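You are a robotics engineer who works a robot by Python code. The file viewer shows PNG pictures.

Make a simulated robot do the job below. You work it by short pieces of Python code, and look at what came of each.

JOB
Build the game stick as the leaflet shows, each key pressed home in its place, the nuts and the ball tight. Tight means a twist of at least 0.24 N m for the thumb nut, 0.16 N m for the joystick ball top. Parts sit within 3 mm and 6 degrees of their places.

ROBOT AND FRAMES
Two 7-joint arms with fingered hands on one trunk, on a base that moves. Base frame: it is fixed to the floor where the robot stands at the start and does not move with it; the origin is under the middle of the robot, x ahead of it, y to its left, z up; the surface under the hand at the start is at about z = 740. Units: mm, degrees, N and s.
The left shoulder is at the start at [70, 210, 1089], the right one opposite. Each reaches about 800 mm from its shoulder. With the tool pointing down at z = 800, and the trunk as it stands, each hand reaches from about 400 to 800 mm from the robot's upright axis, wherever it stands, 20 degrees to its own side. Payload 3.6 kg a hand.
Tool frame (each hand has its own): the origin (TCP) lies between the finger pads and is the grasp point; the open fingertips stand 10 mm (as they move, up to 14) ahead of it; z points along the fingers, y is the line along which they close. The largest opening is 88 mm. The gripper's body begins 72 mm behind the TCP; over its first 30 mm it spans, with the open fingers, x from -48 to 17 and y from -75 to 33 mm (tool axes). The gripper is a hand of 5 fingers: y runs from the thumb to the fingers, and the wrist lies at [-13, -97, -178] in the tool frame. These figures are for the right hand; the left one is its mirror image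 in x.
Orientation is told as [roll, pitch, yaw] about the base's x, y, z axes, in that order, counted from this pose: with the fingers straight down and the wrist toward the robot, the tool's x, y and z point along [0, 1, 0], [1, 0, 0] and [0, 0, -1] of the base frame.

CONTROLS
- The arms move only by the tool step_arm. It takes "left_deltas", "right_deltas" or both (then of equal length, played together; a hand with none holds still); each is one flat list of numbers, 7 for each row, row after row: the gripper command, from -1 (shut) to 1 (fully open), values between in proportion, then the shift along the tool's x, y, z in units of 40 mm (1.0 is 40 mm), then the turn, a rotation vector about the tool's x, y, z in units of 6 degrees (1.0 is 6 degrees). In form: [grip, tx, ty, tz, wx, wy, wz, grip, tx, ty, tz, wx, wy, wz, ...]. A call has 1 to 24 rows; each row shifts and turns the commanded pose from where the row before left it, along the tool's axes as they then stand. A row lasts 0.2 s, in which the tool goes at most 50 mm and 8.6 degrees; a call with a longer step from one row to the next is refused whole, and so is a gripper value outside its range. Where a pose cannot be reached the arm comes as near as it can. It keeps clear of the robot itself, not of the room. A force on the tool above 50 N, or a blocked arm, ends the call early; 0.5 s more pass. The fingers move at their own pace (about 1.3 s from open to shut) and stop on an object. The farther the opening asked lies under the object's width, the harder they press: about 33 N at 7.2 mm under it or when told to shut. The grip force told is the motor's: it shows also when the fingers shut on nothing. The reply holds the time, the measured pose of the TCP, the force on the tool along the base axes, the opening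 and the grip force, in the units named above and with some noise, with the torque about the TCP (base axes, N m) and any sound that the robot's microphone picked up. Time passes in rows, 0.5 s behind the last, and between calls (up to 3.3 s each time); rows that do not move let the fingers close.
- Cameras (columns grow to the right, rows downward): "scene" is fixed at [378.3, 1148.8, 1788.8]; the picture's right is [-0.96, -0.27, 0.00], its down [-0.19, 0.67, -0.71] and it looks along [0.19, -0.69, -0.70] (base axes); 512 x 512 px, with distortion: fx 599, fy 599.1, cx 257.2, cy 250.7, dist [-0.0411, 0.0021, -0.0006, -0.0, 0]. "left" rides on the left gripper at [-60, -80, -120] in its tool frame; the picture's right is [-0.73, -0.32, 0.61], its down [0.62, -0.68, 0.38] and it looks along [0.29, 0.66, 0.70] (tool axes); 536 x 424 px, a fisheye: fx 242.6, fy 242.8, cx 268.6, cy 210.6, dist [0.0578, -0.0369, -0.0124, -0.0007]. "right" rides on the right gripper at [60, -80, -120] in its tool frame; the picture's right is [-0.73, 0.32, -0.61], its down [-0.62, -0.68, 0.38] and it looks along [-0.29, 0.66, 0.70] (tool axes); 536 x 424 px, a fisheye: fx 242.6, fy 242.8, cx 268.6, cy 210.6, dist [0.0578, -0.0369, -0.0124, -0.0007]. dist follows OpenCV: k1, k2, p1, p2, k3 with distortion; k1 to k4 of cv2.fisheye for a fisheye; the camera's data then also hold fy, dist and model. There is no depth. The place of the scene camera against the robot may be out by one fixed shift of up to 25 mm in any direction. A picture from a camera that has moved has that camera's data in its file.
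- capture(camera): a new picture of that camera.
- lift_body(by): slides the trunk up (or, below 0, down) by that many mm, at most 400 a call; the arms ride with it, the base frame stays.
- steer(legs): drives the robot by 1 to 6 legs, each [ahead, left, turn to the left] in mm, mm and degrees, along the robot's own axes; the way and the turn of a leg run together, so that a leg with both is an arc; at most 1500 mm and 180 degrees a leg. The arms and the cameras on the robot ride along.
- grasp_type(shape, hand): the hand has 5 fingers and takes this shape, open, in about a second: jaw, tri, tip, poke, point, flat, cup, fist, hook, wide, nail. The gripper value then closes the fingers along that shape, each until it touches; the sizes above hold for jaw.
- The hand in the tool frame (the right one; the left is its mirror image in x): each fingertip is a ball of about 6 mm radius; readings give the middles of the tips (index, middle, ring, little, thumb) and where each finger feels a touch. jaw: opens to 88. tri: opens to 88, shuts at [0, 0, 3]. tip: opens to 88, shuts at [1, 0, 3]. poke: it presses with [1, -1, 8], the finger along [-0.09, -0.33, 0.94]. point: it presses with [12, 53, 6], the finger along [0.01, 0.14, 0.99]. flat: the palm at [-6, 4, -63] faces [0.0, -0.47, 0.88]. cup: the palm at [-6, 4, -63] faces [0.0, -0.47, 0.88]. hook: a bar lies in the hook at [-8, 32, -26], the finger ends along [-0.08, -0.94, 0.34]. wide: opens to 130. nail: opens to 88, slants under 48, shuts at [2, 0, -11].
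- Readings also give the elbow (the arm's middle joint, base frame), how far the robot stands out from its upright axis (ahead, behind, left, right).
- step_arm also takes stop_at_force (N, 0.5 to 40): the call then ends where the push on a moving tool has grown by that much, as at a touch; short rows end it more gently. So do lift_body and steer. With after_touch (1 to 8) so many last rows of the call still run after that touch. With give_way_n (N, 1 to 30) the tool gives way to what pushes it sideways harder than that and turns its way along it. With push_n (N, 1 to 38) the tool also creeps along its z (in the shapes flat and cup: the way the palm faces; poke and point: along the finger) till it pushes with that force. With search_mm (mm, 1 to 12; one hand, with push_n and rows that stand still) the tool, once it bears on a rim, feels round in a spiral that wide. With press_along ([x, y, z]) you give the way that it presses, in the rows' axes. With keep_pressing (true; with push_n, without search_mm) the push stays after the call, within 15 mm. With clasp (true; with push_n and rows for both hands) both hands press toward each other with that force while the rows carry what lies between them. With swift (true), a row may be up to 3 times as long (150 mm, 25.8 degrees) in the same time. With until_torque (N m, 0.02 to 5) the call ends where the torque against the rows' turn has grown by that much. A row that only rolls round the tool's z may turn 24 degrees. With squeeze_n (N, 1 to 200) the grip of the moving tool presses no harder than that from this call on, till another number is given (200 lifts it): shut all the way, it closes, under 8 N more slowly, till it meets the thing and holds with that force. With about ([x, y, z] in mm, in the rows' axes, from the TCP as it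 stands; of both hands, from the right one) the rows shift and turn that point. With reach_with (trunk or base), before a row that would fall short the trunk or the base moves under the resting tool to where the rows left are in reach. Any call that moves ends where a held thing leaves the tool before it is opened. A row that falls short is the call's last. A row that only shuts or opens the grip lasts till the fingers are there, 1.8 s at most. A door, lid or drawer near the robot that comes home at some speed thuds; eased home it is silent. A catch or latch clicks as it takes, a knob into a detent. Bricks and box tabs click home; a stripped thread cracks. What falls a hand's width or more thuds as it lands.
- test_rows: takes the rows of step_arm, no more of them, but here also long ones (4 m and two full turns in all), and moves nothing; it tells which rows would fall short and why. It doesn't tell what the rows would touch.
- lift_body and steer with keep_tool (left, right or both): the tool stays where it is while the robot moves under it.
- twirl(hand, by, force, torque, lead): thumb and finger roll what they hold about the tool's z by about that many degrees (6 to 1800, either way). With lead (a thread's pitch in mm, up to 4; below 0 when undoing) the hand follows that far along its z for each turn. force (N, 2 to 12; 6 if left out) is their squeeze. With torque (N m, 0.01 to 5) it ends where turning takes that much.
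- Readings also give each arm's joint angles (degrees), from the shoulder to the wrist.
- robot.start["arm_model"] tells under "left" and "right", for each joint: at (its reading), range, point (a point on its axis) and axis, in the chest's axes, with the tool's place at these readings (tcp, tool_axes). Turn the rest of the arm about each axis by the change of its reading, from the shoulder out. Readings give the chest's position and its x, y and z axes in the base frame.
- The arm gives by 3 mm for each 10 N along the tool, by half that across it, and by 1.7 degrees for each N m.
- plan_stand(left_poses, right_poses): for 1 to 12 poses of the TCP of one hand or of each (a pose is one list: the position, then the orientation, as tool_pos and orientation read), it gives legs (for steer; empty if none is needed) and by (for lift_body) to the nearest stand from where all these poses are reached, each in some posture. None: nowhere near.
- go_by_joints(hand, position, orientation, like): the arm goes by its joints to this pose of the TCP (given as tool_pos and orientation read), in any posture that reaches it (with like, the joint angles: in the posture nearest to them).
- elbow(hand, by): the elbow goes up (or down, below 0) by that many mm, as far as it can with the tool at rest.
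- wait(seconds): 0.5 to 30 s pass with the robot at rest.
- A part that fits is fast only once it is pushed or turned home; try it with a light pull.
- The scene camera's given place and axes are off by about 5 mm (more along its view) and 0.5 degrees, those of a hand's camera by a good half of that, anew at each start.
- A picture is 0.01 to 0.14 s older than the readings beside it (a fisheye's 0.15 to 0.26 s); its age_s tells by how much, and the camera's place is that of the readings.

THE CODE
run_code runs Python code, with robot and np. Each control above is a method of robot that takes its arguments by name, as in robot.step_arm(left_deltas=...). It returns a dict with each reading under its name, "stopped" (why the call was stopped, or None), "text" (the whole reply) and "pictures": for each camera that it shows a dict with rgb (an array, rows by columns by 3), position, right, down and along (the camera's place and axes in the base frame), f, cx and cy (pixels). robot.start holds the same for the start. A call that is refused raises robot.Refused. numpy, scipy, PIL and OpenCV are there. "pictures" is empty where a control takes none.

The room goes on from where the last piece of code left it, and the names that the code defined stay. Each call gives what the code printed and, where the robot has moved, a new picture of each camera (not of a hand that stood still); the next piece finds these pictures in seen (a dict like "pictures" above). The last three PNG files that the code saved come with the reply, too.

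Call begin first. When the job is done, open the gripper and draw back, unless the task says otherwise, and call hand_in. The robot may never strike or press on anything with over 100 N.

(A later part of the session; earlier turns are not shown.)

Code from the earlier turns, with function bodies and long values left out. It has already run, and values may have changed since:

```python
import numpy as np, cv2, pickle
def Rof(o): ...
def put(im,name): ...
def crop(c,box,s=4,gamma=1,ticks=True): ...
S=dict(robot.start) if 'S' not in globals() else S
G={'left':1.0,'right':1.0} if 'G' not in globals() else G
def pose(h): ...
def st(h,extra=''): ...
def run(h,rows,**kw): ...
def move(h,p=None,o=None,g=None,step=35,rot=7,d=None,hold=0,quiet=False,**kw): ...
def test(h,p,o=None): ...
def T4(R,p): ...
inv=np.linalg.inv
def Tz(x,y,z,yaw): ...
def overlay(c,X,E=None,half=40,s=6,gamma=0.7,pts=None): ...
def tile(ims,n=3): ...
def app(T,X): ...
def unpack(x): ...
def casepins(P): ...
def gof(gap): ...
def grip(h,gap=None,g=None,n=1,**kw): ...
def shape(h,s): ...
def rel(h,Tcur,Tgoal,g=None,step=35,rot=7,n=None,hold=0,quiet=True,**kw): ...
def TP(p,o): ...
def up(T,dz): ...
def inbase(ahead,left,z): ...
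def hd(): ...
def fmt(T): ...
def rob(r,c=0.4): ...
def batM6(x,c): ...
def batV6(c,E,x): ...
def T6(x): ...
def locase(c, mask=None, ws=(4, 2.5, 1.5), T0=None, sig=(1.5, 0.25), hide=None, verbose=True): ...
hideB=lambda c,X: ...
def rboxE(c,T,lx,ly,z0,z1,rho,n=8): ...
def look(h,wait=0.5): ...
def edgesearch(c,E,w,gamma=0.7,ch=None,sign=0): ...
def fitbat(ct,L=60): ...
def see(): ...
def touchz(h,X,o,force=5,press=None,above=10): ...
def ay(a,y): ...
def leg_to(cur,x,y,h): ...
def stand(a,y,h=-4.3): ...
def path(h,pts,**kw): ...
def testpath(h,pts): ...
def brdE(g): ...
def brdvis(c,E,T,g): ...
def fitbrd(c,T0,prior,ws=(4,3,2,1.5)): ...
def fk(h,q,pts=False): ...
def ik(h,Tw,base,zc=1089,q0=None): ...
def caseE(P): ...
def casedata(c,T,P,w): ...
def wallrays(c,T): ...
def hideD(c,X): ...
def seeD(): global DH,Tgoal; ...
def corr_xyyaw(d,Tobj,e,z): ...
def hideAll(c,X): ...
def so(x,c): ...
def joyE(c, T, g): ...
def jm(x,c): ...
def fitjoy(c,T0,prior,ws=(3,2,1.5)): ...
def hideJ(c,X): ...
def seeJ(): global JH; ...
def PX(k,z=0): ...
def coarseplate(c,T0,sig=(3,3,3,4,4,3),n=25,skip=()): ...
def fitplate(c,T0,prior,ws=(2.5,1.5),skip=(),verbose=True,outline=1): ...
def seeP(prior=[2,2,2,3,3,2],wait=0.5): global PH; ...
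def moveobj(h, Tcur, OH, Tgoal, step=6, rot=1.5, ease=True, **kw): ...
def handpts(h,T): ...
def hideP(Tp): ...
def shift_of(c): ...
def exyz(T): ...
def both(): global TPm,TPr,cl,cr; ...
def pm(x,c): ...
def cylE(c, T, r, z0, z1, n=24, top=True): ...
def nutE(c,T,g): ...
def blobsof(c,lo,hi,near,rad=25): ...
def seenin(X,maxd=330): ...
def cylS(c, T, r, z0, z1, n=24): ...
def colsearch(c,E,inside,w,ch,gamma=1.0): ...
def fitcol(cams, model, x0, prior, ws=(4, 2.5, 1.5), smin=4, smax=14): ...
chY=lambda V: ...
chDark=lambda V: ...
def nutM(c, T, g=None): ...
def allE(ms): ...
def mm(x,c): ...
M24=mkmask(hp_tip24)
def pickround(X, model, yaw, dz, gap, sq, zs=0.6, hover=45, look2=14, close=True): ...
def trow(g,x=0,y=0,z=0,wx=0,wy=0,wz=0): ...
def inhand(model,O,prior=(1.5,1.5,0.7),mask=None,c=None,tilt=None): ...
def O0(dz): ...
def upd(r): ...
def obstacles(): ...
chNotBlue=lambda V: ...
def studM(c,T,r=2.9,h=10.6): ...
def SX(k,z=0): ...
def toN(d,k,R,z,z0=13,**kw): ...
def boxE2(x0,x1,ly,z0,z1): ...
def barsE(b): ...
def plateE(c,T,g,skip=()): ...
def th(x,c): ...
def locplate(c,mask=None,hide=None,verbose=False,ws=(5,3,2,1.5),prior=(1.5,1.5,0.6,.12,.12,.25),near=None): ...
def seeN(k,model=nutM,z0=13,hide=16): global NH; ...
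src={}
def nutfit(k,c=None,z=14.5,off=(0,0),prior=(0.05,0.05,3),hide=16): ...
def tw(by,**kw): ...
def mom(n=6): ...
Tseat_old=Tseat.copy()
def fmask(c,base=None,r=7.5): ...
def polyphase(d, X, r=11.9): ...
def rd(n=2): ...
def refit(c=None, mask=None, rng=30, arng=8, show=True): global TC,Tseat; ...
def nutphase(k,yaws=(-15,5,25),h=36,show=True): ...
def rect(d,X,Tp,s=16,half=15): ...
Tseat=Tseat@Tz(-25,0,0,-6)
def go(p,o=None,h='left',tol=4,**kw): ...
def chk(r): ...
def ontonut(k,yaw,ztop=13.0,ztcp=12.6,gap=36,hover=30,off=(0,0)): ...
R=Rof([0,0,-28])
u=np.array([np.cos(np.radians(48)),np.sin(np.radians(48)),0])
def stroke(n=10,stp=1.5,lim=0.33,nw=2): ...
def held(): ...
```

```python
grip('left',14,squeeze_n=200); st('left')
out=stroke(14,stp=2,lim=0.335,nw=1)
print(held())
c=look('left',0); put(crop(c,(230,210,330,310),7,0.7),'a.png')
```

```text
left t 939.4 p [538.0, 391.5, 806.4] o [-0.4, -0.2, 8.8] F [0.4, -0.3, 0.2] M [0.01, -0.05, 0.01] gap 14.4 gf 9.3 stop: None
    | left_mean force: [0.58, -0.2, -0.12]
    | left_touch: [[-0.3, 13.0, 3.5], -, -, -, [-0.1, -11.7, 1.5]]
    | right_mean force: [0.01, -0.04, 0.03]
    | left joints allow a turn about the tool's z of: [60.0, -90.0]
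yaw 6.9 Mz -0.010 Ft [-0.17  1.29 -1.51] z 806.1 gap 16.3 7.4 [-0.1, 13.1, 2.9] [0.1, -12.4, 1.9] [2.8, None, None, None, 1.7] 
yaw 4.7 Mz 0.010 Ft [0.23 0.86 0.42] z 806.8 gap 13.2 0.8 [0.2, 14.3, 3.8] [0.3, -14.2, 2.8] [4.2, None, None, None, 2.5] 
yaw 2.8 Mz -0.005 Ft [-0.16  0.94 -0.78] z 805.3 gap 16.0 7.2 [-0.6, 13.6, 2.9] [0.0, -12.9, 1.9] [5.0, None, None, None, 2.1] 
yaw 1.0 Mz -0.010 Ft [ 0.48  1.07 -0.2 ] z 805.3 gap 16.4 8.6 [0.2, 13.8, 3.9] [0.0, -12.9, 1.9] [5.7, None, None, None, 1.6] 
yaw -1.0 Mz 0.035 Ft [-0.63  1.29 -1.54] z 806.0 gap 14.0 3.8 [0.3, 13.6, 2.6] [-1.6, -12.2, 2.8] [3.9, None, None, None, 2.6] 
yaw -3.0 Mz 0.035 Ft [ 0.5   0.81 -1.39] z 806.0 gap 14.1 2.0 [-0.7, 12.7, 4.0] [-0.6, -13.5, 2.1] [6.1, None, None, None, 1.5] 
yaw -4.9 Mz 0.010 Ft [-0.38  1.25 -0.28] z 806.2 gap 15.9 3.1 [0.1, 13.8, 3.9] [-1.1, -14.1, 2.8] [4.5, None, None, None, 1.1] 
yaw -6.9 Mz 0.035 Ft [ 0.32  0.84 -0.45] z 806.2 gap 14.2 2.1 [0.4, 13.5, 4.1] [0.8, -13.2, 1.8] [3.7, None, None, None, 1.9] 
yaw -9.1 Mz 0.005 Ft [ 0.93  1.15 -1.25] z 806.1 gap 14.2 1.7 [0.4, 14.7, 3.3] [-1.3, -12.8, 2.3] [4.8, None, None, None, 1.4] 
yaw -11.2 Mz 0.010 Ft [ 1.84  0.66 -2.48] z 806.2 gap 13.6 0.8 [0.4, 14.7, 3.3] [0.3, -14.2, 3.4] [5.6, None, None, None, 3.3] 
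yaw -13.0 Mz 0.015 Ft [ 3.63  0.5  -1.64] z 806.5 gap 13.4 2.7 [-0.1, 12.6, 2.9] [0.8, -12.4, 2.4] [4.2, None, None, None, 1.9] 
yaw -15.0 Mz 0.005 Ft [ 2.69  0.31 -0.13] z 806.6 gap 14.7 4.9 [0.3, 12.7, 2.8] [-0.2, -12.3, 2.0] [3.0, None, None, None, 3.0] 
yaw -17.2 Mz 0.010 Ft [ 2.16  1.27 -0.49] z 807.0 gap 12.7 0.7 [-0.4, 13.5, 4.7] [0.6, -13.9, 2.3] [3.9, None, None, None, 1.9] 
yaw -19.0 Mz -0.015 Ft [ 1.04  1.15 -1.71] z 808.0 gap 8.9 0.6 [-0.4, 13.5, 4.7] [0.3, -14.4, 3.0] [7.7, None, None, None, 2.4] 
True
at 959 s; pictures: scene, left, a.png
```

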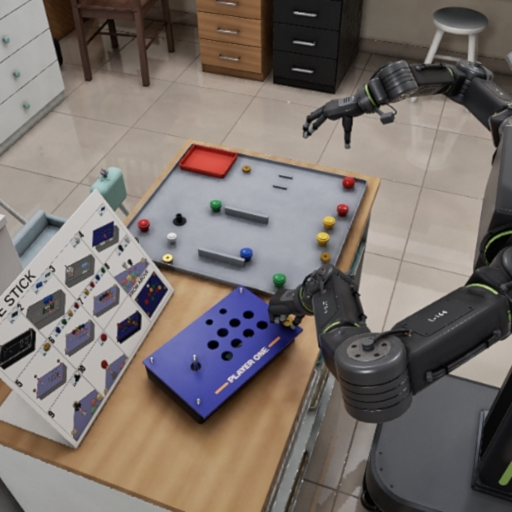

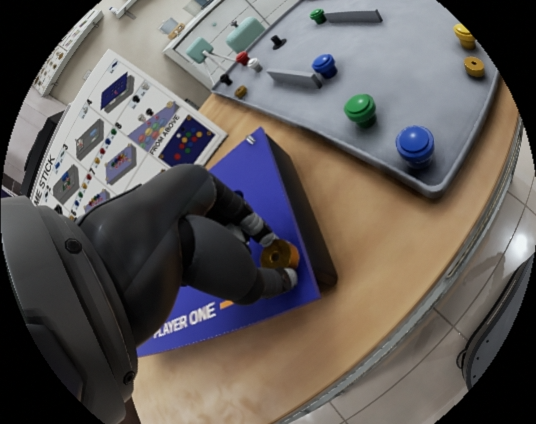

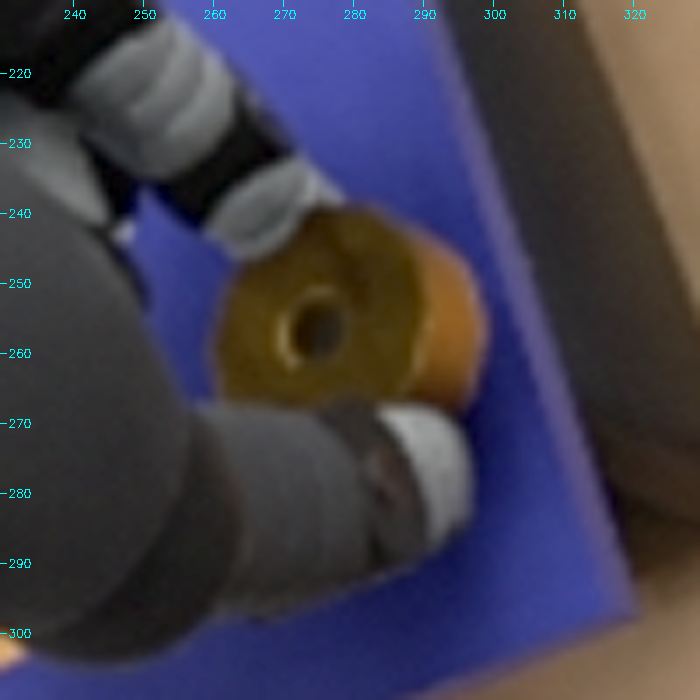

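```python
def g1(tag=''):
    tp=S['left_fingertips']; print(tag,'t',S['t'],'z',S['left_tool_pos'][2],'gap',S['left_finger_gap'],'gf',S['left_gripper_force'],'F',S['left_contact_force'],'Mz',S['left_moment'][2],tp[0],tp[4],S.get('left_touch'))
for i in range(4):
    upd(robot.wait(seconds=0.5)); g1('rest')
c1=look('left',0)
grip('left',32); g1('open')
c2=look('left')
put(tile([crop(c,(230,210,330,310),7,0.7) for c in (c1,c2)]),'a.png')
```

```text
rest t 959.5 z 808.0 gap 8.9 gf 0.2 F [1.9, 0.5, 1.6] Mz 0.0 [-0.4, 13.5, 4.7] [0.6, -13.5, 3.5] [[-0.9, 13.8, 6.4], None, None, None, [0.6, -10.9, 3.3]]
rest t 960.0 z 808.0 gap 8.9 gf 0.7 F [1.2, 0.6, 2.0] Mz 0.0 [-0.4, 13.5, 4.7] [0.6, -13.5, 3.5] [[-1.2, 14.3, 7.0], None, None, None, [0.2, -10.8, 2.9]]
rest t 960.5 z 808.0 gap 8.9 gf 0.9 F [1.6, 0.3, 1.5] Mz 0.0 [-0.4, 13.5, 4.7] [0.6, -13.5, 3.5] [[-0.9, 13.8, 6.9], None, None, None, [0.1, -10.4, 3.2]]
rest t 961.0 z 808.0 gap 8.9 gf 1.2 F [1.3, 1.7, 2.5] Mz 0.04 [-0.4, 13.5, 4.7] [0.6, -13.5, 3.5] [[-0.6, 13.6, 7.5], None, None, None, [0.2, -10.9, 3.3]]
open t 962.4 z 807.5 gap 34.4 gf 0.1 F [-0.4, 0.2, 0.5] Mz -0.01 [0.1, 22.3, 3.0] [0.0, -22.8, 1.8] None
at 963 s; pictures: scene, left, a.png
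```

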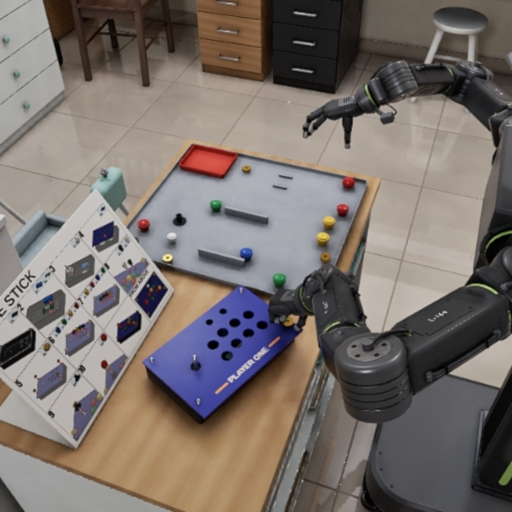

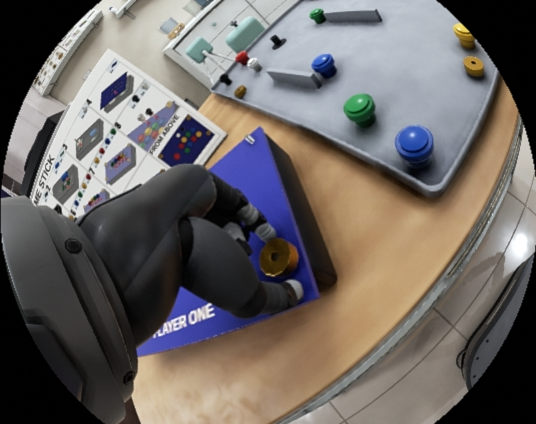

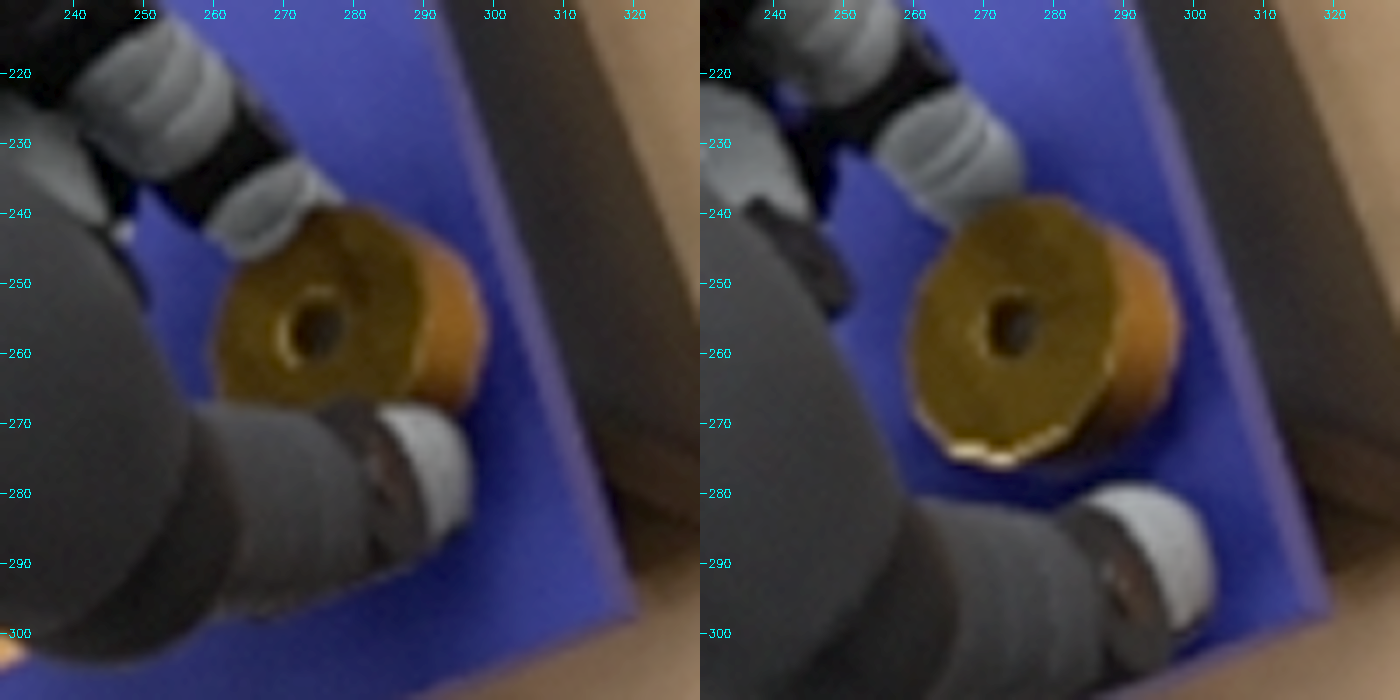

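```python
d=ontonut('cFR',4,ztcp=13.0,gap=32)
for gp in (25,21.5,18,14.5,11):
    grip('left',gp,squeeze_n=200); g1(gp)
    upd(robot.wait(seconds=0.5)); g1('   ')
    if not held(): break
c1=look('left',0)
grip('left',32); g1('open')
put(tile([crop(c,(230,210,330,310),7,0.7) for c in (c1,)]),'a.png')
```

```text
nut in tool [0.25 0.13 0.37] {'n': 31, 'med': 0.27} on plate [-0.94  0.6  13.  ] loc [-0.82 -1.82 -0.15  0.01 -0.    0.07] phase (19.1, 0.09, 111) (15.6, 0.1, 92) None
25 t 969.1 z 807.8 gap 22.3 gf 4.3 F [1.1, 0.0, 0.4] Mz -0.05 [-1.1, 16.7, 2.6] [0.6, -16.0, 1.9] [[-0.6, 11.9, 2.7], None, None, None, [0.7, -12.4, 1.8]]
    t 969.6 z 807.9 gap 24.0 gf 0.9 F [-0.4, -0.6, 0.9] Mz 0.0 [0.1, 16.9, 2.6] [-0.1, -17.9, 1.4] [[0.6, 13.0, 2.7], None, None, None, [-0.6, -11.9, 1.9]]
21.5 t 970.7 z 807.5 gap 21.8 gf 3.8 F [0.7, 0.1, -0.6] Mz -0.02 [-0.2, 15.7, 3.3] [0.0, -15.7, 2.2] [[-0.1, 12.3, 2.9], None, None, None, [-0.6, -11.8, 2.2]]
    t 971.2 z 807.8 gap 19.9 gf 2.0 F [1.3, -0.1, 0.7] Mz -0.01 [-0.1, 17.8, 3.7] [0.3, -16.9, 2.2] [[-0.4, 12.8, 4.5], None, None, None, [0.1, -11.8, 1.8]]
18 t 972.3 z 808.3 gap 18.1 gf 12.4 F [0.5, -2.0, -0.8] Mz -0.06 [-0.8, 14.7, 3.1] [-0.1, -14.1, 2.4] [[-1.2, 12.0, 3.0], None, None, None, [-0.1, -11.3, 2.6]]
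    t 972.8 z 808.5 gap 19.6 gf 5.5 F [1.6, -1.3, 0.4] Mz -0.04 [-0.7, 16.2, 3.0] [0.1, -16.0, 1.6] [[-0.3, 12.3, 2.3], None, None, None, [-1.4, -12.3, 1.9]]
14.5 t 973.9 z 808.3 gap 17.1 gf 17.3 F [-0.2, -1.9, 0.0] Mz -0.07 [-0.2, 15.0, 2.8] [-1.0, -14.7, 1.6] [[-0.1, 13.3, 3.5], None, None, None, [-1.0, -11.5, 1.9]]
    t 974.4 z 808.4 gap 18.7 gf 17.0 F [0.0, 2.3, 0.4] Mz 0.01 [-2.5, 14.5, 2.6] [-0.9, -15.0, 1.5] [[-1.6, 12.0, 2.2], None, None, None, [-1.1, -11.4, 1.3]]
11 t 975.3 z 807.9 gap 15.5 gf 24.7 F [1.5, -15.0, 0.0] Mz -0.02 [-1.7, 12.2, 1.8] [0.5, -12.8, 1.2] [[-1.2, 10.6, 2.9], None, None, None, [1.4, -9.9, 1.7]]
    t 975.9 z 808.4 gap 16.3 gf 0.0 F [1.6, -2.5, 0.5] Mz 0.01 [-0.8, 10.0, 2.9] [-6.2, -8.2, 2.1] [None, None, None, None, [0.4, -8.4, 1.0]]
open t 977.0 z 807.5 gap 31.7 gf 0.0 F [0.2, 0.7, 0.0] Mz -0.02 [0.4, 21.7, 3.1] [-0.4, -22.6, 3.3] None
at 977 s; pictures: scene, left, a.png
```

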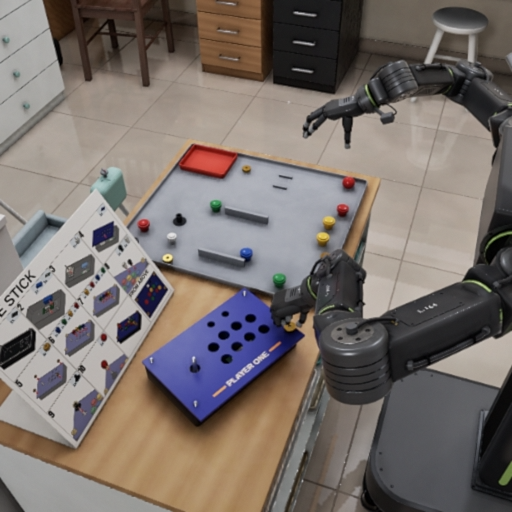

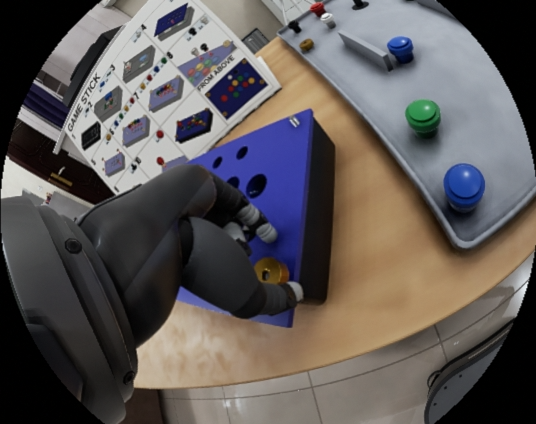

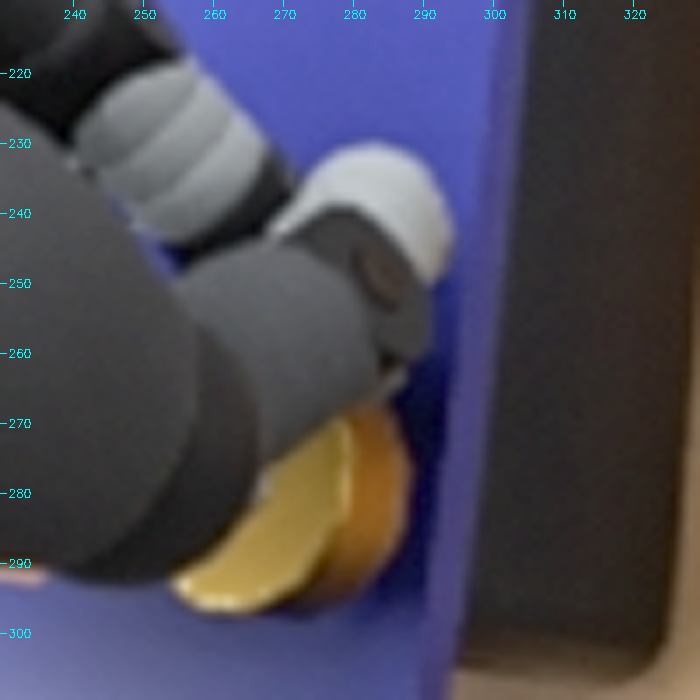

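```python
move('left',d=[0,0,60],step=10,stop_at_force=4,quiet=True)
go(app(Tseat,[-20,-80,80]),[0,0,-10],g=gof(38))
d=refit(rng=24,arng=6,show=False); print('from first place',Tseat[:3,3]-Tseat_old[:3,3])
cs=nutphase('cFR',yaws=(5,25),show=False)
put(tile([rect(d,d['X'],Tseat) for d in cs],2),'a.png')
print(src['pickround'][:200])
```

```text
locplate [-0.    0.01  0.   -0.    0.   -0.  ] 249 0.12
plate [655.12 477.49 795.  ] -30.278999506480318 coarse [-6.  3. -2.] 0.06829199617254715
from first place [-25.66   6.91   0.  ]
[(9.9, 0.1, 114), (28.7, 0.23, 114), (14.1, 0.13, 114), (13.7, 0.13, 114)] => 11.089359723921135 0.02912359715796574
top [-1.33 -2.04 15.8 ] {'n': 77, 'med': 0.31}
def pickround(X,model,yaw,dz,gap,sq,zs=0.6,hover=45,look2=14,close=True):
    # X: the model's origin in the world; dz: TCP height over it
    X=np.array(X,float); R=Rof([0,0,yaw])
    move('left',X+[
at 987 s; pictures: scene, left, a.png
```

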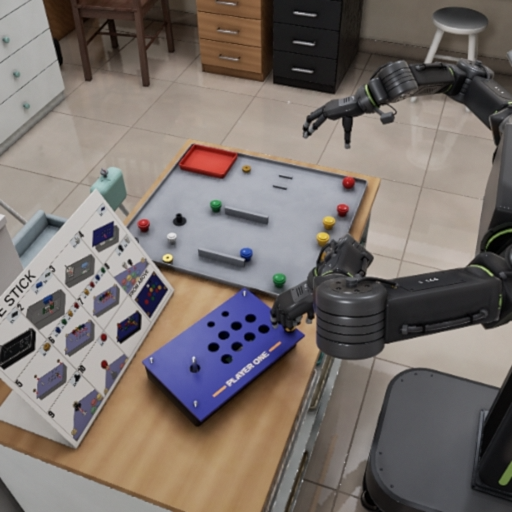

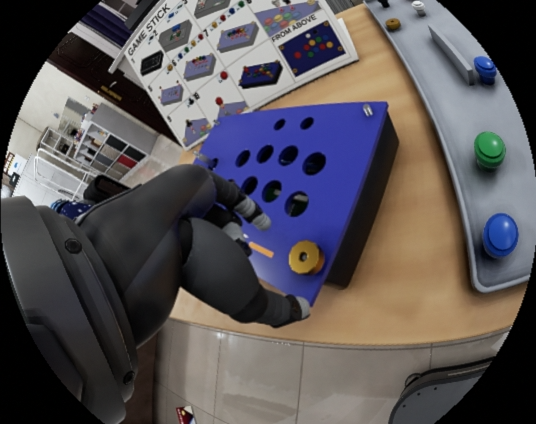

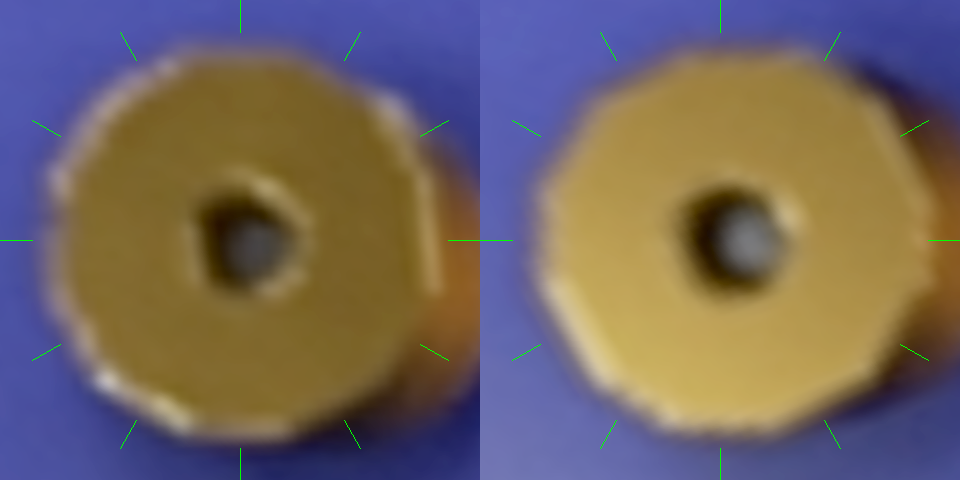

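```python
go(inbase(470,170,920),[0,0,-15],g=gof(38))
stand(55,-30)
print(test('left',[507,133,757],[0,0,-20]))
go([507.3,132.8,830],[0,0,-20])
XB=pickround([507.3,132.8,756.9],nutM,-20,0,38,10)
```

```text
base [52.7, -32.7, -4.3]
every row is in reach
left fingertips at the last pose, as now bent (base frame): [[531.0, 126.0, 754.0], [507.0, 143.0, 798.0], [509.0, 156.0, 804.0], [511.0, 165.0, 810.0], [483.0, 143.0, 755.0]]
fit [507.75 133.16 756.49] {'n': 41, 'med': 0.3}
fit [508.91 133.65 756.15] {'n': 40, 'med': 0.24}
 left t 997.2 p [506.7, 134.0, 767.9] o [0.0, 0.2, -20.1] F [-0.7, 1.2, 0.4] M [0.01, -0.03, -0.03] gap 38.1 gf 0.0 stop: stopped in row 3 (left hand): the force on the tool changed by as much as was asked; the commanded pose now lies on the row's line, as far along as the tool got
    | left joints allow a turn about the tool's z of: [30.0, -100.0]
    | stopped in row 3 (left hand): the force on the tool changed by as much as was asked; the commanded pose now lies on the row's line, as far along as the tool got
in tool [ 0.07  0.97 12.9 ] {'n': 42, 'med': 0.2} None
 left t 1000.4 p [508.7, 133.5, 766.9] o [0.0, 0.1, -20.1] F [0.1, 0.4, 0.3] M [0.0, 0.04, -0.03] gap 0.1 gf 0.0 stop: stopped in row 1 (left hand): the held thing left the tool; the commanded pose is now the measured one
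    | left_mean force: [-0.03, -0.03, 0.49]
    | right_mean force: [0.06, -0.04, 0.05]
    | left joints allow a turn about the tool's z of: [30.0, -100.0]
    | stopped in row 1 (left hand): the held thing left the tool; the commanded pose is now the measured one
at 1000 s; pictures: scene, right, left, a.png
```

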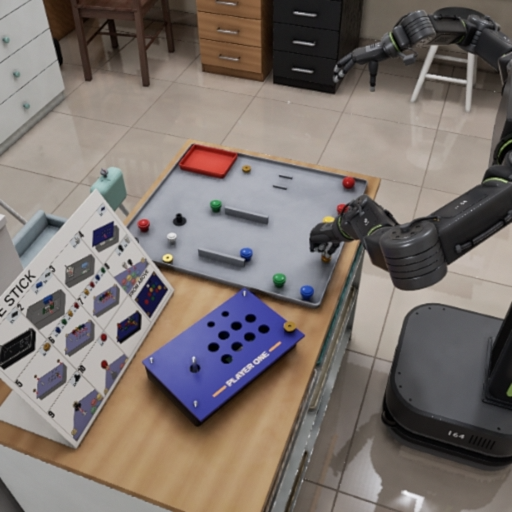

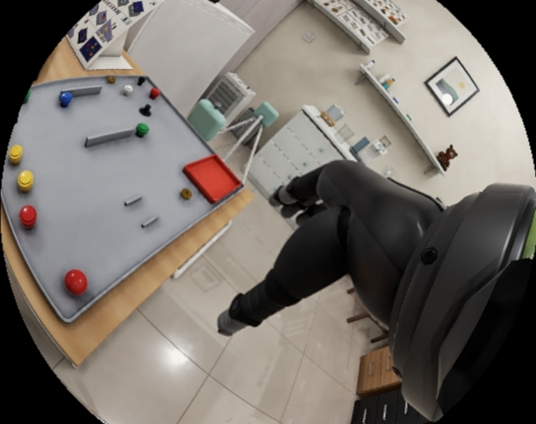

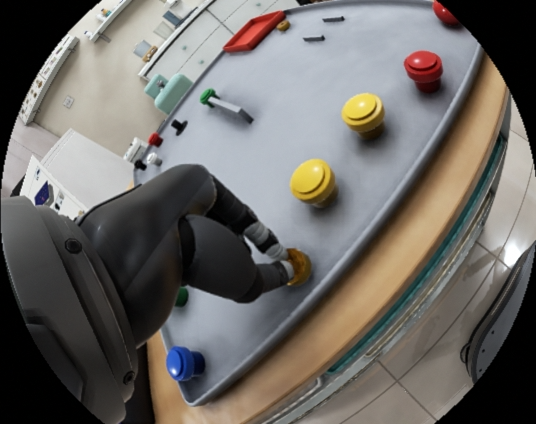

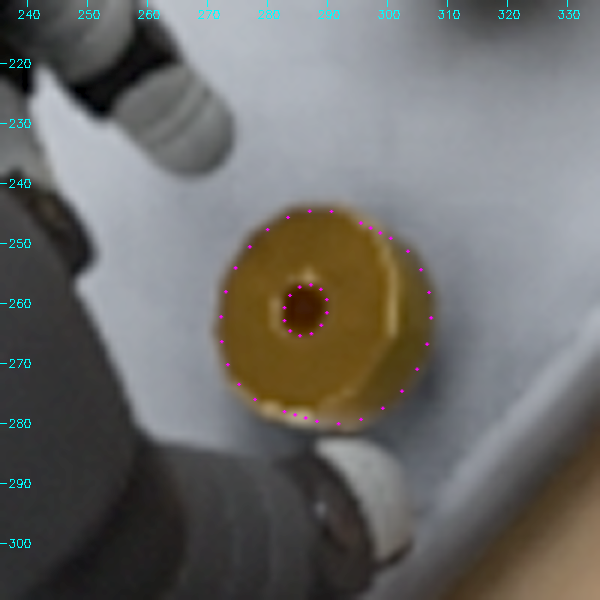

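```python
open('lib26.py','a').write('''
def pickround(X,model,yaw,dz,gap,sq,zs=0.6,hover=45,look2=14,close=True,off=(0,0),med=0.7):
    X=np.array(X,float); R=Rof([0,0,yaw]); O=R@np.array([off[0],off[1],0.])
    go(X+[0,0,dz+hover],R,g=gof(gap),step=25,hold=2)
    for hgt,ws in ((look2,(7,4,2.5,1.5)),(0,(3,2,1.5))):
        c=look('left'); c['mask']=fmask(c)
        X,info=fitcol([c],lambda x,c:model(c,Tz(*x,0)),X,[4,4,zs],ws=ws); print('fit',X,info)
        put(overlay(c,X,allE(model(c,Tz(*X,0))),half=50,s=6),'a.png')
        if info['n']<12 or info['med']>med: raise Exception('bad fit')
        chk(rel('left',c['T'],T4(R,X+[0,0,dz+hgt]-O),step=8 if hgt else 3,stop_at_force=3))
    c=look('left'); c['mask']=fmask(c)
    X,info=fitcol([c],lambda x,c:model(c,Tz(*x,0)),X,[2,2,zs],ws=(3,2,1.5)); o=app(inv(c['T']),X); print('in tool',o,info,S.get('left_touch'))
    e=o[:2]-off
    if np.hypot(*e)>4: raise Exception('off')
    if np.hypot(*e)>0.6: run('left',[trow(G['left'],e[0],e[1],0)])
    put(overlay(c,X,allE(model(c,Tz(*X,0))),half=50,s=6),'a.png')
    if close: grip('left',g=-1,squeeze_n=sq); st('left')
    return X
''');exec(open('lib26.py').read())
move('left',d=[0,0,45],quiet=True); grip('left',34)
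print(test('left',[508,133,757],[0,0,62]))
go([508.5,133.5,815],[0,0,62])
XB=pickround([508.5,133.5,756.6],nutM,62,0,33,10)
```

```text
every row is in reach
left fingertips at the last pose, as now bent (base frame): [[519.0, 154.0, 755.0], [500.0, 134.0, 798.0], [486.0, 138.0, 805.0], [477.0, 142.0, 810.0], [497.0, 112.0, 755.0]]
fit [504.52 133.85 756.25] {'n': 36, 'med': 0.2}
fit [503.82 134.55 756.56] {'n': 37, 'med': 0.2}
in tool [ 0.35  0.43 -0.3 ] {'n': 36, 'med': 0.21} None
 left t 1012.5 p [504.6, 134.0, 755.5] o [0.1, 0.1, 61.9] F [0.9, -0.2, 0.3] M [-0.02, 0.01, 0.02] gap 20.9 gf 10.2 stop: None
    | left_mean force: [-0.01, 0.21, 0.08]
    | left_touch: [[0.4, 11.9, 2.9], -, -, -, [-0.2, -11.8, 2.5]]
    | right_mean force: [-0.13, 0.02, -0.23]
    | left joints allow a turn about the tool's z of: [110.0, -20.0]
at 1013 s; pictures: scene, left, a.png
```

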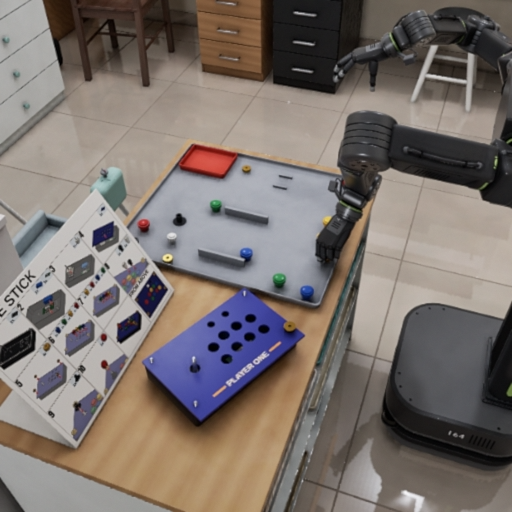

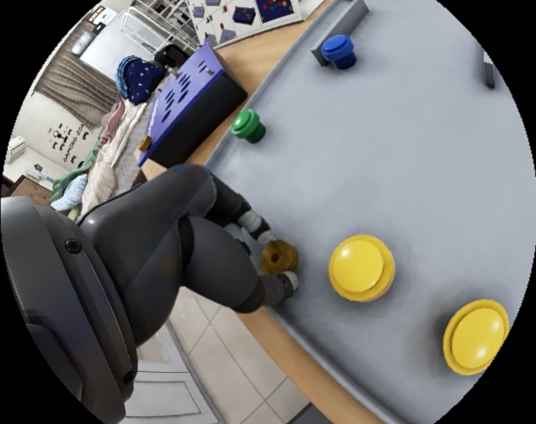

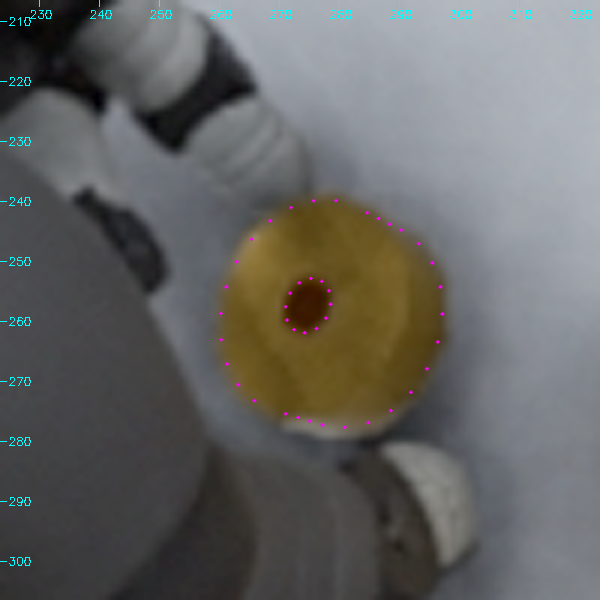

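```python
run('left',[trow(-1,0,0,-8)]*5); 
go([520,140,915],[0,0,10]); st('left')
NH,c=inhand(nutM,O0(0),prior=(2,2,2)); print(NH)
stand(140,370)
k='cBL'; R=Rof([0,0,10])
go(SX(k,110),R)
d=refit(mask=M24,rng=8,arng=2,show=False)
go(SX(k,54),R); NZ=0.0
d,e=seeN(k)
put(tile([overlay(d,SX(k),d['E'],half=70,s=5),c['ov']]),'a.png')
```

```text
left t 1016.3 p [522.4, 139.0, 917.0] o [0.4, -0.5, 10.2] F [-0.2, 0.3, 0.3] M [-0.02, -0.01, 0.01] gap 20.1 gf 9.7 stop: None
    | left_touch: [[-0.8, 11.9, 2.6], -, -, -, [-0.8, -12.4, 2.1]]
    | left joints allow a turn about the tool's z of: [160.0, -80.0]
in hand [0.41 0.6  0.69] axis [  0.    0.  -57.3] {'n': 24, 'med': 0.2}
[[ 0.    1.    0.    0.41]
 [ 1.   -0.    0.    0.6 ]
 [ 0.    0.   -1.    0.69]
 [ 0.    0.    0.    1.  ]]
base [167.2, 370.7, -4.1]
locplate [ 0.    0.01 -0.01  0.   -0.    0.  ] 132 0.11
plate [655.3  476.01 795.  ] -30.115808042239163 coarse [ 2. -2.  0.] 0.0484020562676945
in hand [-0.01  0.26 -0.  ] axis [ -0.    0.  -57.3] {'n': 24, 'med': 0.15}
   err (bottom) [-1.87 -0.45 42.18] loc [-0.32 -0.01  0.17 -0.    0.   -0.07] [0.16, -0.48, 0.01]
at 1023 s; pictures: scene, right, left, a.png
```

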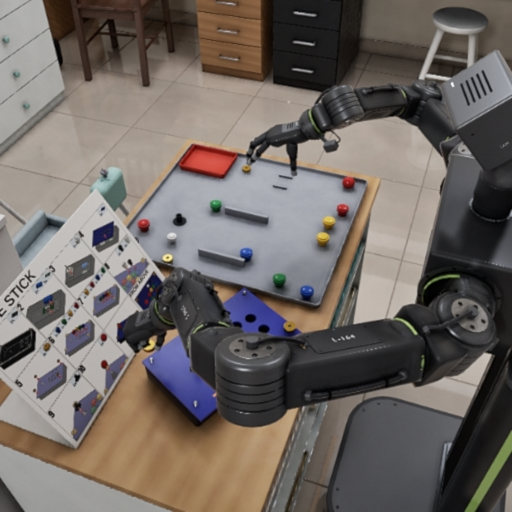

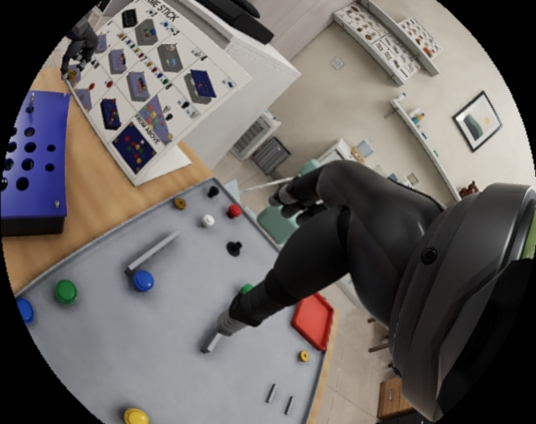

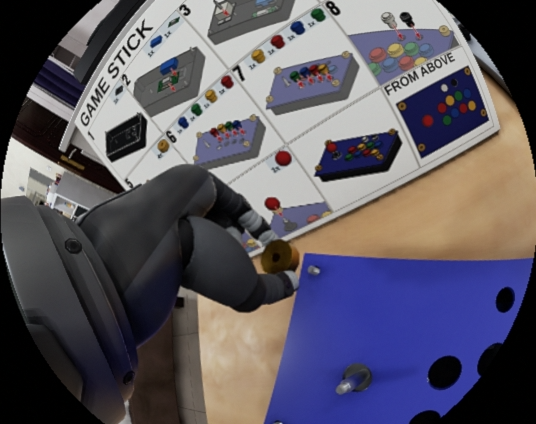

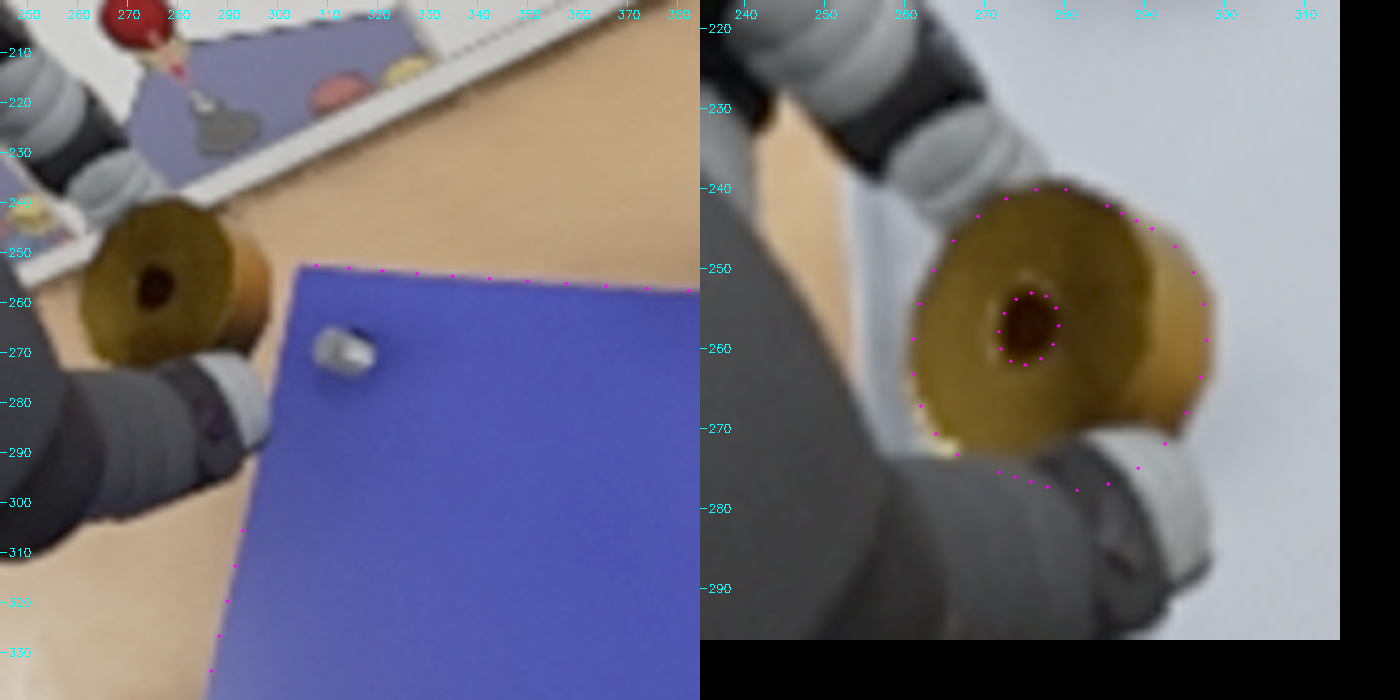

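```python
open('lib26.py','a').write('''
def studM(c,T):
    E,v=cylS(c,T,3.0,0.0,10.7,n=16); return [(E,v,app(T,[0,0,5]),chNotBlue)]
def studfit(d,k):
    P0=app(inv(Tseat),SX(k)); x,info=fitcol([d],lambda x,c:studM(c,Tseat@Tz(x[0],x[1],0,0)),P0[:2],(1,1),ws=(3,2,1.5))
    print('stud off',x-P0[:2],info); return overlay(d,SX(k,5),allE(studM(d,Tseat@Tz(*P0,0))),half=20,s=12)
''');exec(open('lib26.py').read())
ims=[studfit(d,k)]
chk(toN(d,k,R,28,step=10)); d,e=seeN(k); ims.append(studfit(d,k))
chk(toN(d,k,R,14,step=6,stop_at_force=3)); d,e=seeN(k)
if np.hypot(*e[:2])>0.35: chk(toN(d,k,R,13,step=3,stop_at_force=3)); d,e=seeN(k)
put(tile(ims+[overlay(d,SX(k,10),d['E'],half=40,s=6)]),'a.png')
```

```text
stud off [-0.19 -0.76] {'n': 22, 'med': 0.34}
in hand [-0.09  0.3  -0.  ] axis [ -0.    0.  -57.3] {'n': 24, 'med': 0.13}
   err (bottom) [ 0.19 -0.31 27.44] loc [ 0.87  0.83  0.25 -0.    0.01 -0.02] [0.3, 0.22, -0.54]
stud off [-0.04 -0.54] {'n': 13, 'med': 0.19}
in hand [-0.1   0.41  0.  ] axis [  0.    0.  -57.3] {'n': 24, 'med': 0.13}
   err (bottom) [-0.15  1.43 13.32] loc [ 0.31  0.68  0.04  0.    0.   -0.03] [-0.23, 0.17, -0.01]
in hand [-0.08  0.37  0.  ] axis [  0.    0.  -57.3] {'n': 25, 'med': 0.16}
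   err (bottom) [ 0.08 -0.74 13.11] loc [-0.63  0.3   0.1  -0.    0.   -0.02] [0.16, 0.11, -0.45]
at 1028 s; pictures: scene, left, a.png
```

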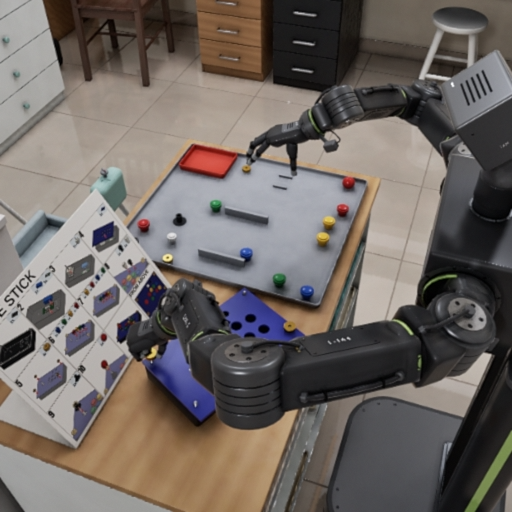

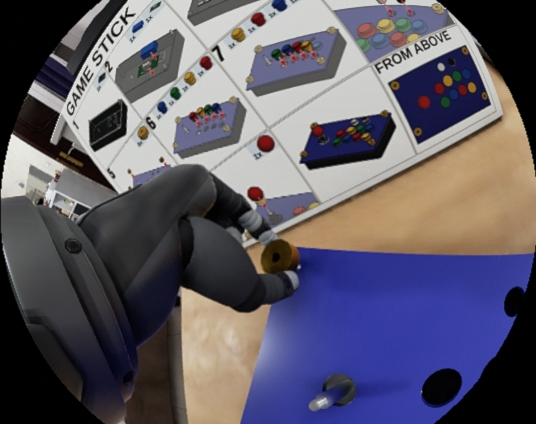

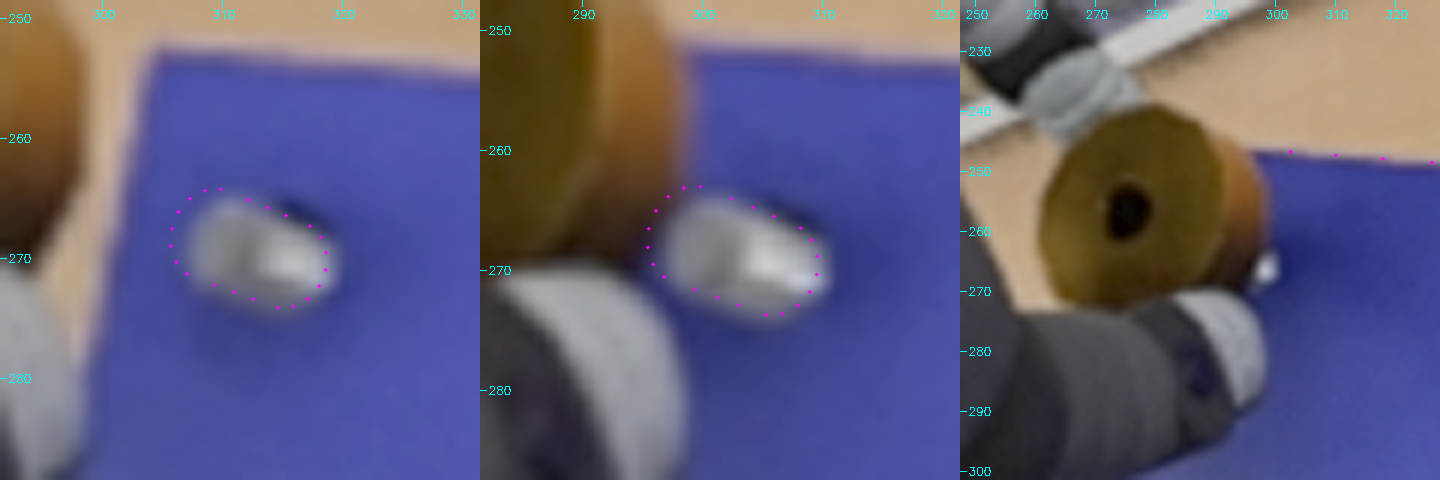

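```python
r=run('left',[trow(-1,0,0,1)]*11,stop_at_force=3); st('left')
d,e=seeN(k)
put(overlay(d,SX(k,10),d['E'],half=40,s=8),'a.png')
```

```text
left t 1030.5 p [777.3, 550.9, 812.0] o [-0.1, 0.1, 10.5] F [1.8, 1.5, -5.5] M [0.04, -0.01, -0.01] gap 19.9 gf 10.0 stop: stopped in row 11 (left hand): the force on the tool changed by as much as was asked; the commanded pose now lies on the row's line, as far along as the tool got
    | left_touch: [[0.3, 11.7, 3.6], -, -, -, [-0.5, -12.1, 2.9]]
    | left joints allow a turn about the tool's z of: [40.0, -80.0]
    | stopped in row 11 (left hand): the force on the tool changed by as much as was asked; the commanded pose now lies on the row's line, as far along as the tool got
in hand [-0.02  0.43 -0.01] axis [ -0.    0.  -57.3] {'n': 24, 'med': 0.18}
   err (bottom) [-0.13 -0.75  6.69] loc [ 0.57  0.31  0.19 -0.    0.   -0.01] [0.82, 0.58, -0.46]
at 1031 s; pictures: scene, left, a.png
```

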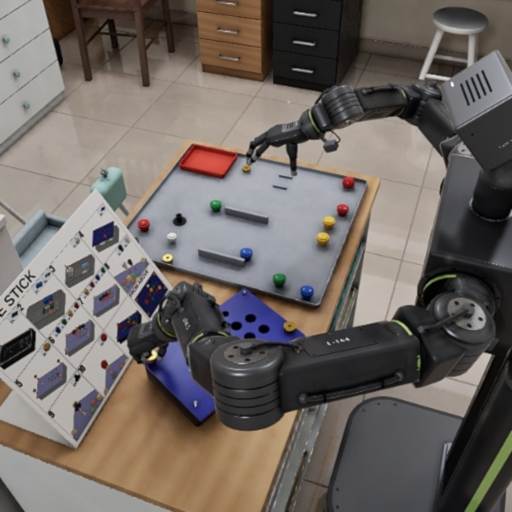

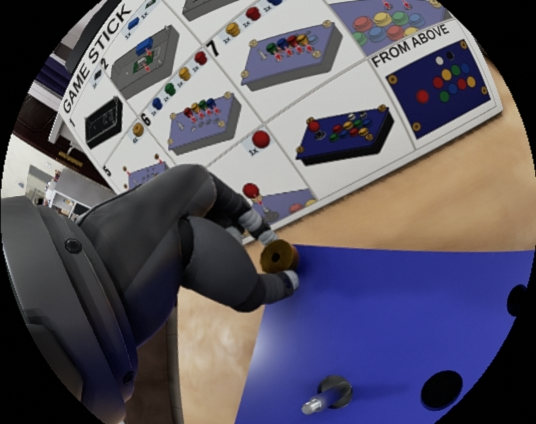

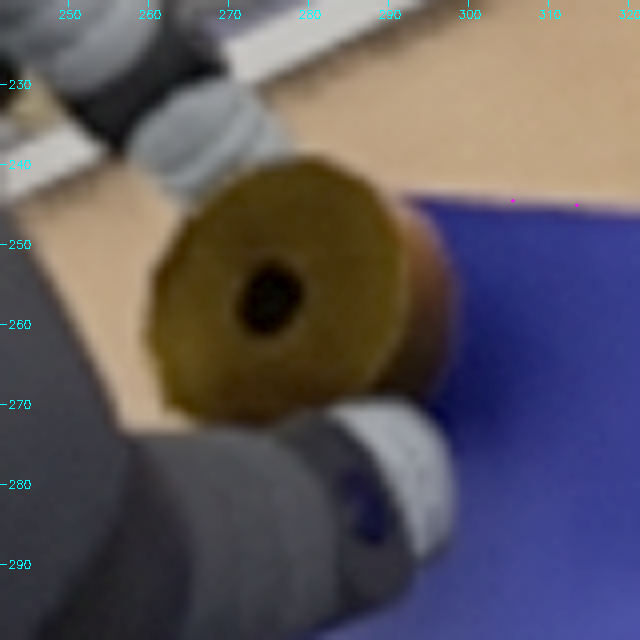

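```python
OFF={'cBL':(-0.13,-0.75)}
def nutz(k,z):
    c=look('left'); d=locplate(c,fmask(c),[(SX(k,8),16)]); o=OFF.get(k,(0,0))
    X0=PX(k,z)+[-0.45+o[0],-0.25+o[1],0]
    x,info=fitcol([d],lambda x,c:nutM(c,Tseat@Tz(*x,0)),X0,(0.2,0.2,3),ws=(4,3,2,1.5))
    print('nut',k,'top at',x-PX(k),info,'in tool',app(inv(d['T'])@Tseat,x),'loc',d['x']); d['ov']=overlay(d,SX(k,8),allE(nutM(d,Tseat@Tz(*x,0))),half=40,s=7)
    return x[2],d
r=tw(900,force=8,lead=1.25)
z,d=nutz(k,16.5); put(d['ov'],'a.png')
```

```text
['t: 1082.6', 'left_tool_pos: [775.7, 550.8, 810.8]', 'left_orientation: [-0.1, 0.0, 10.5]', 'left_contact_force: [0.1, 0.2, -0.7]', 'left_moment: [0.01, 0.03, 0.03]', 'left_finger_gap: 28.9', 'left_gripper_force: 0.1', 'fingers rolled: 901.0', 'strokes: 26']
nut cBL top at [-0.81 -0.89 14.06] {'n': 35, 'med': 0.31} in tool [0.16 0.15 2.23] loc [-0.06  0.49 -0.04 -0.   -0.    0.02]
at 1083 s; pictures: scene, left, a.png
```

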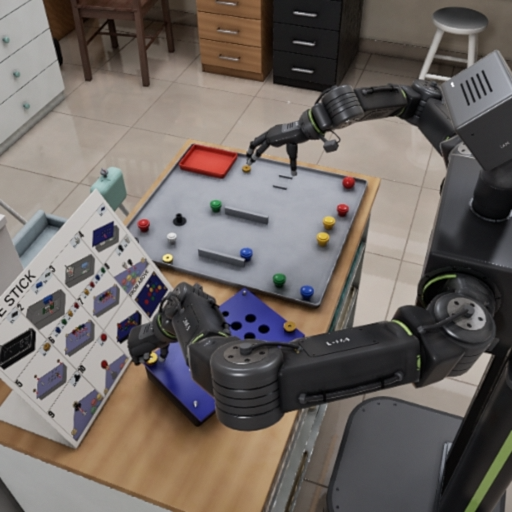

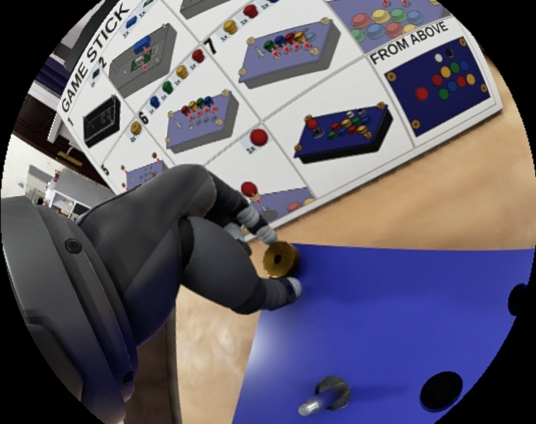

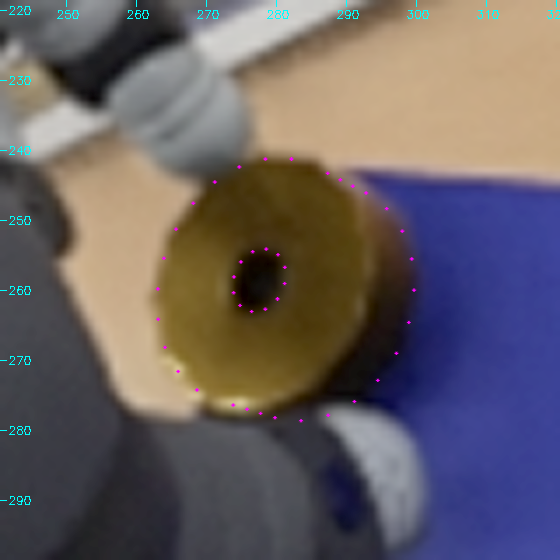

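```python
run('left',[trow(gof(29),0,0,1.2)]*2,stop_at_force=3); st('left')
r=tw(720,force=10,lead=1.25)
z,d=nutz(k,13.5); put(d['ov'],'a.png')
```

```text
left t 1084.0 p [777.7, 550.8, 808.5] o [-0.1, 0.0, 10.5] F [-0.2, 1.2, 0.3] M [0.01, -0.02, 0.01] gap 26.1 gf 0.1 stop: None
    | left joints allow a turn about the tool's z of: [40.0, -80.0]
['t: 1144.2', 'left_tool_pos: [777.1, 545.1, 817.9]', 'left_orientation: [-0.3, -0.1, 25.7]', 'left_contact_force: [5.8, 2.9, -0.3]', 'left_mean force: [4.61, 2.48, 0.28]', 'left_moment: [0.01, -0.06, -0.01]', 'left_finger_gap: 8.4', 'left_gripper_force: 10.4', 'left_touch: [[2.9, 14.4, 7.8], -, -, -, -]', 'fingers rolled: 506.0', 'strokes: 16', 'stopped: the grip shut on nothing']
nut cBL top at [-0.46 -0.98 14.64] {'n': 14, 'med': 0.23} in tool [6.8  2.18 8.05] loc [-0.95  0.78  0.    0.    0.    0.1 ]
at 1146 s; pictures: scene, left, a.png
```

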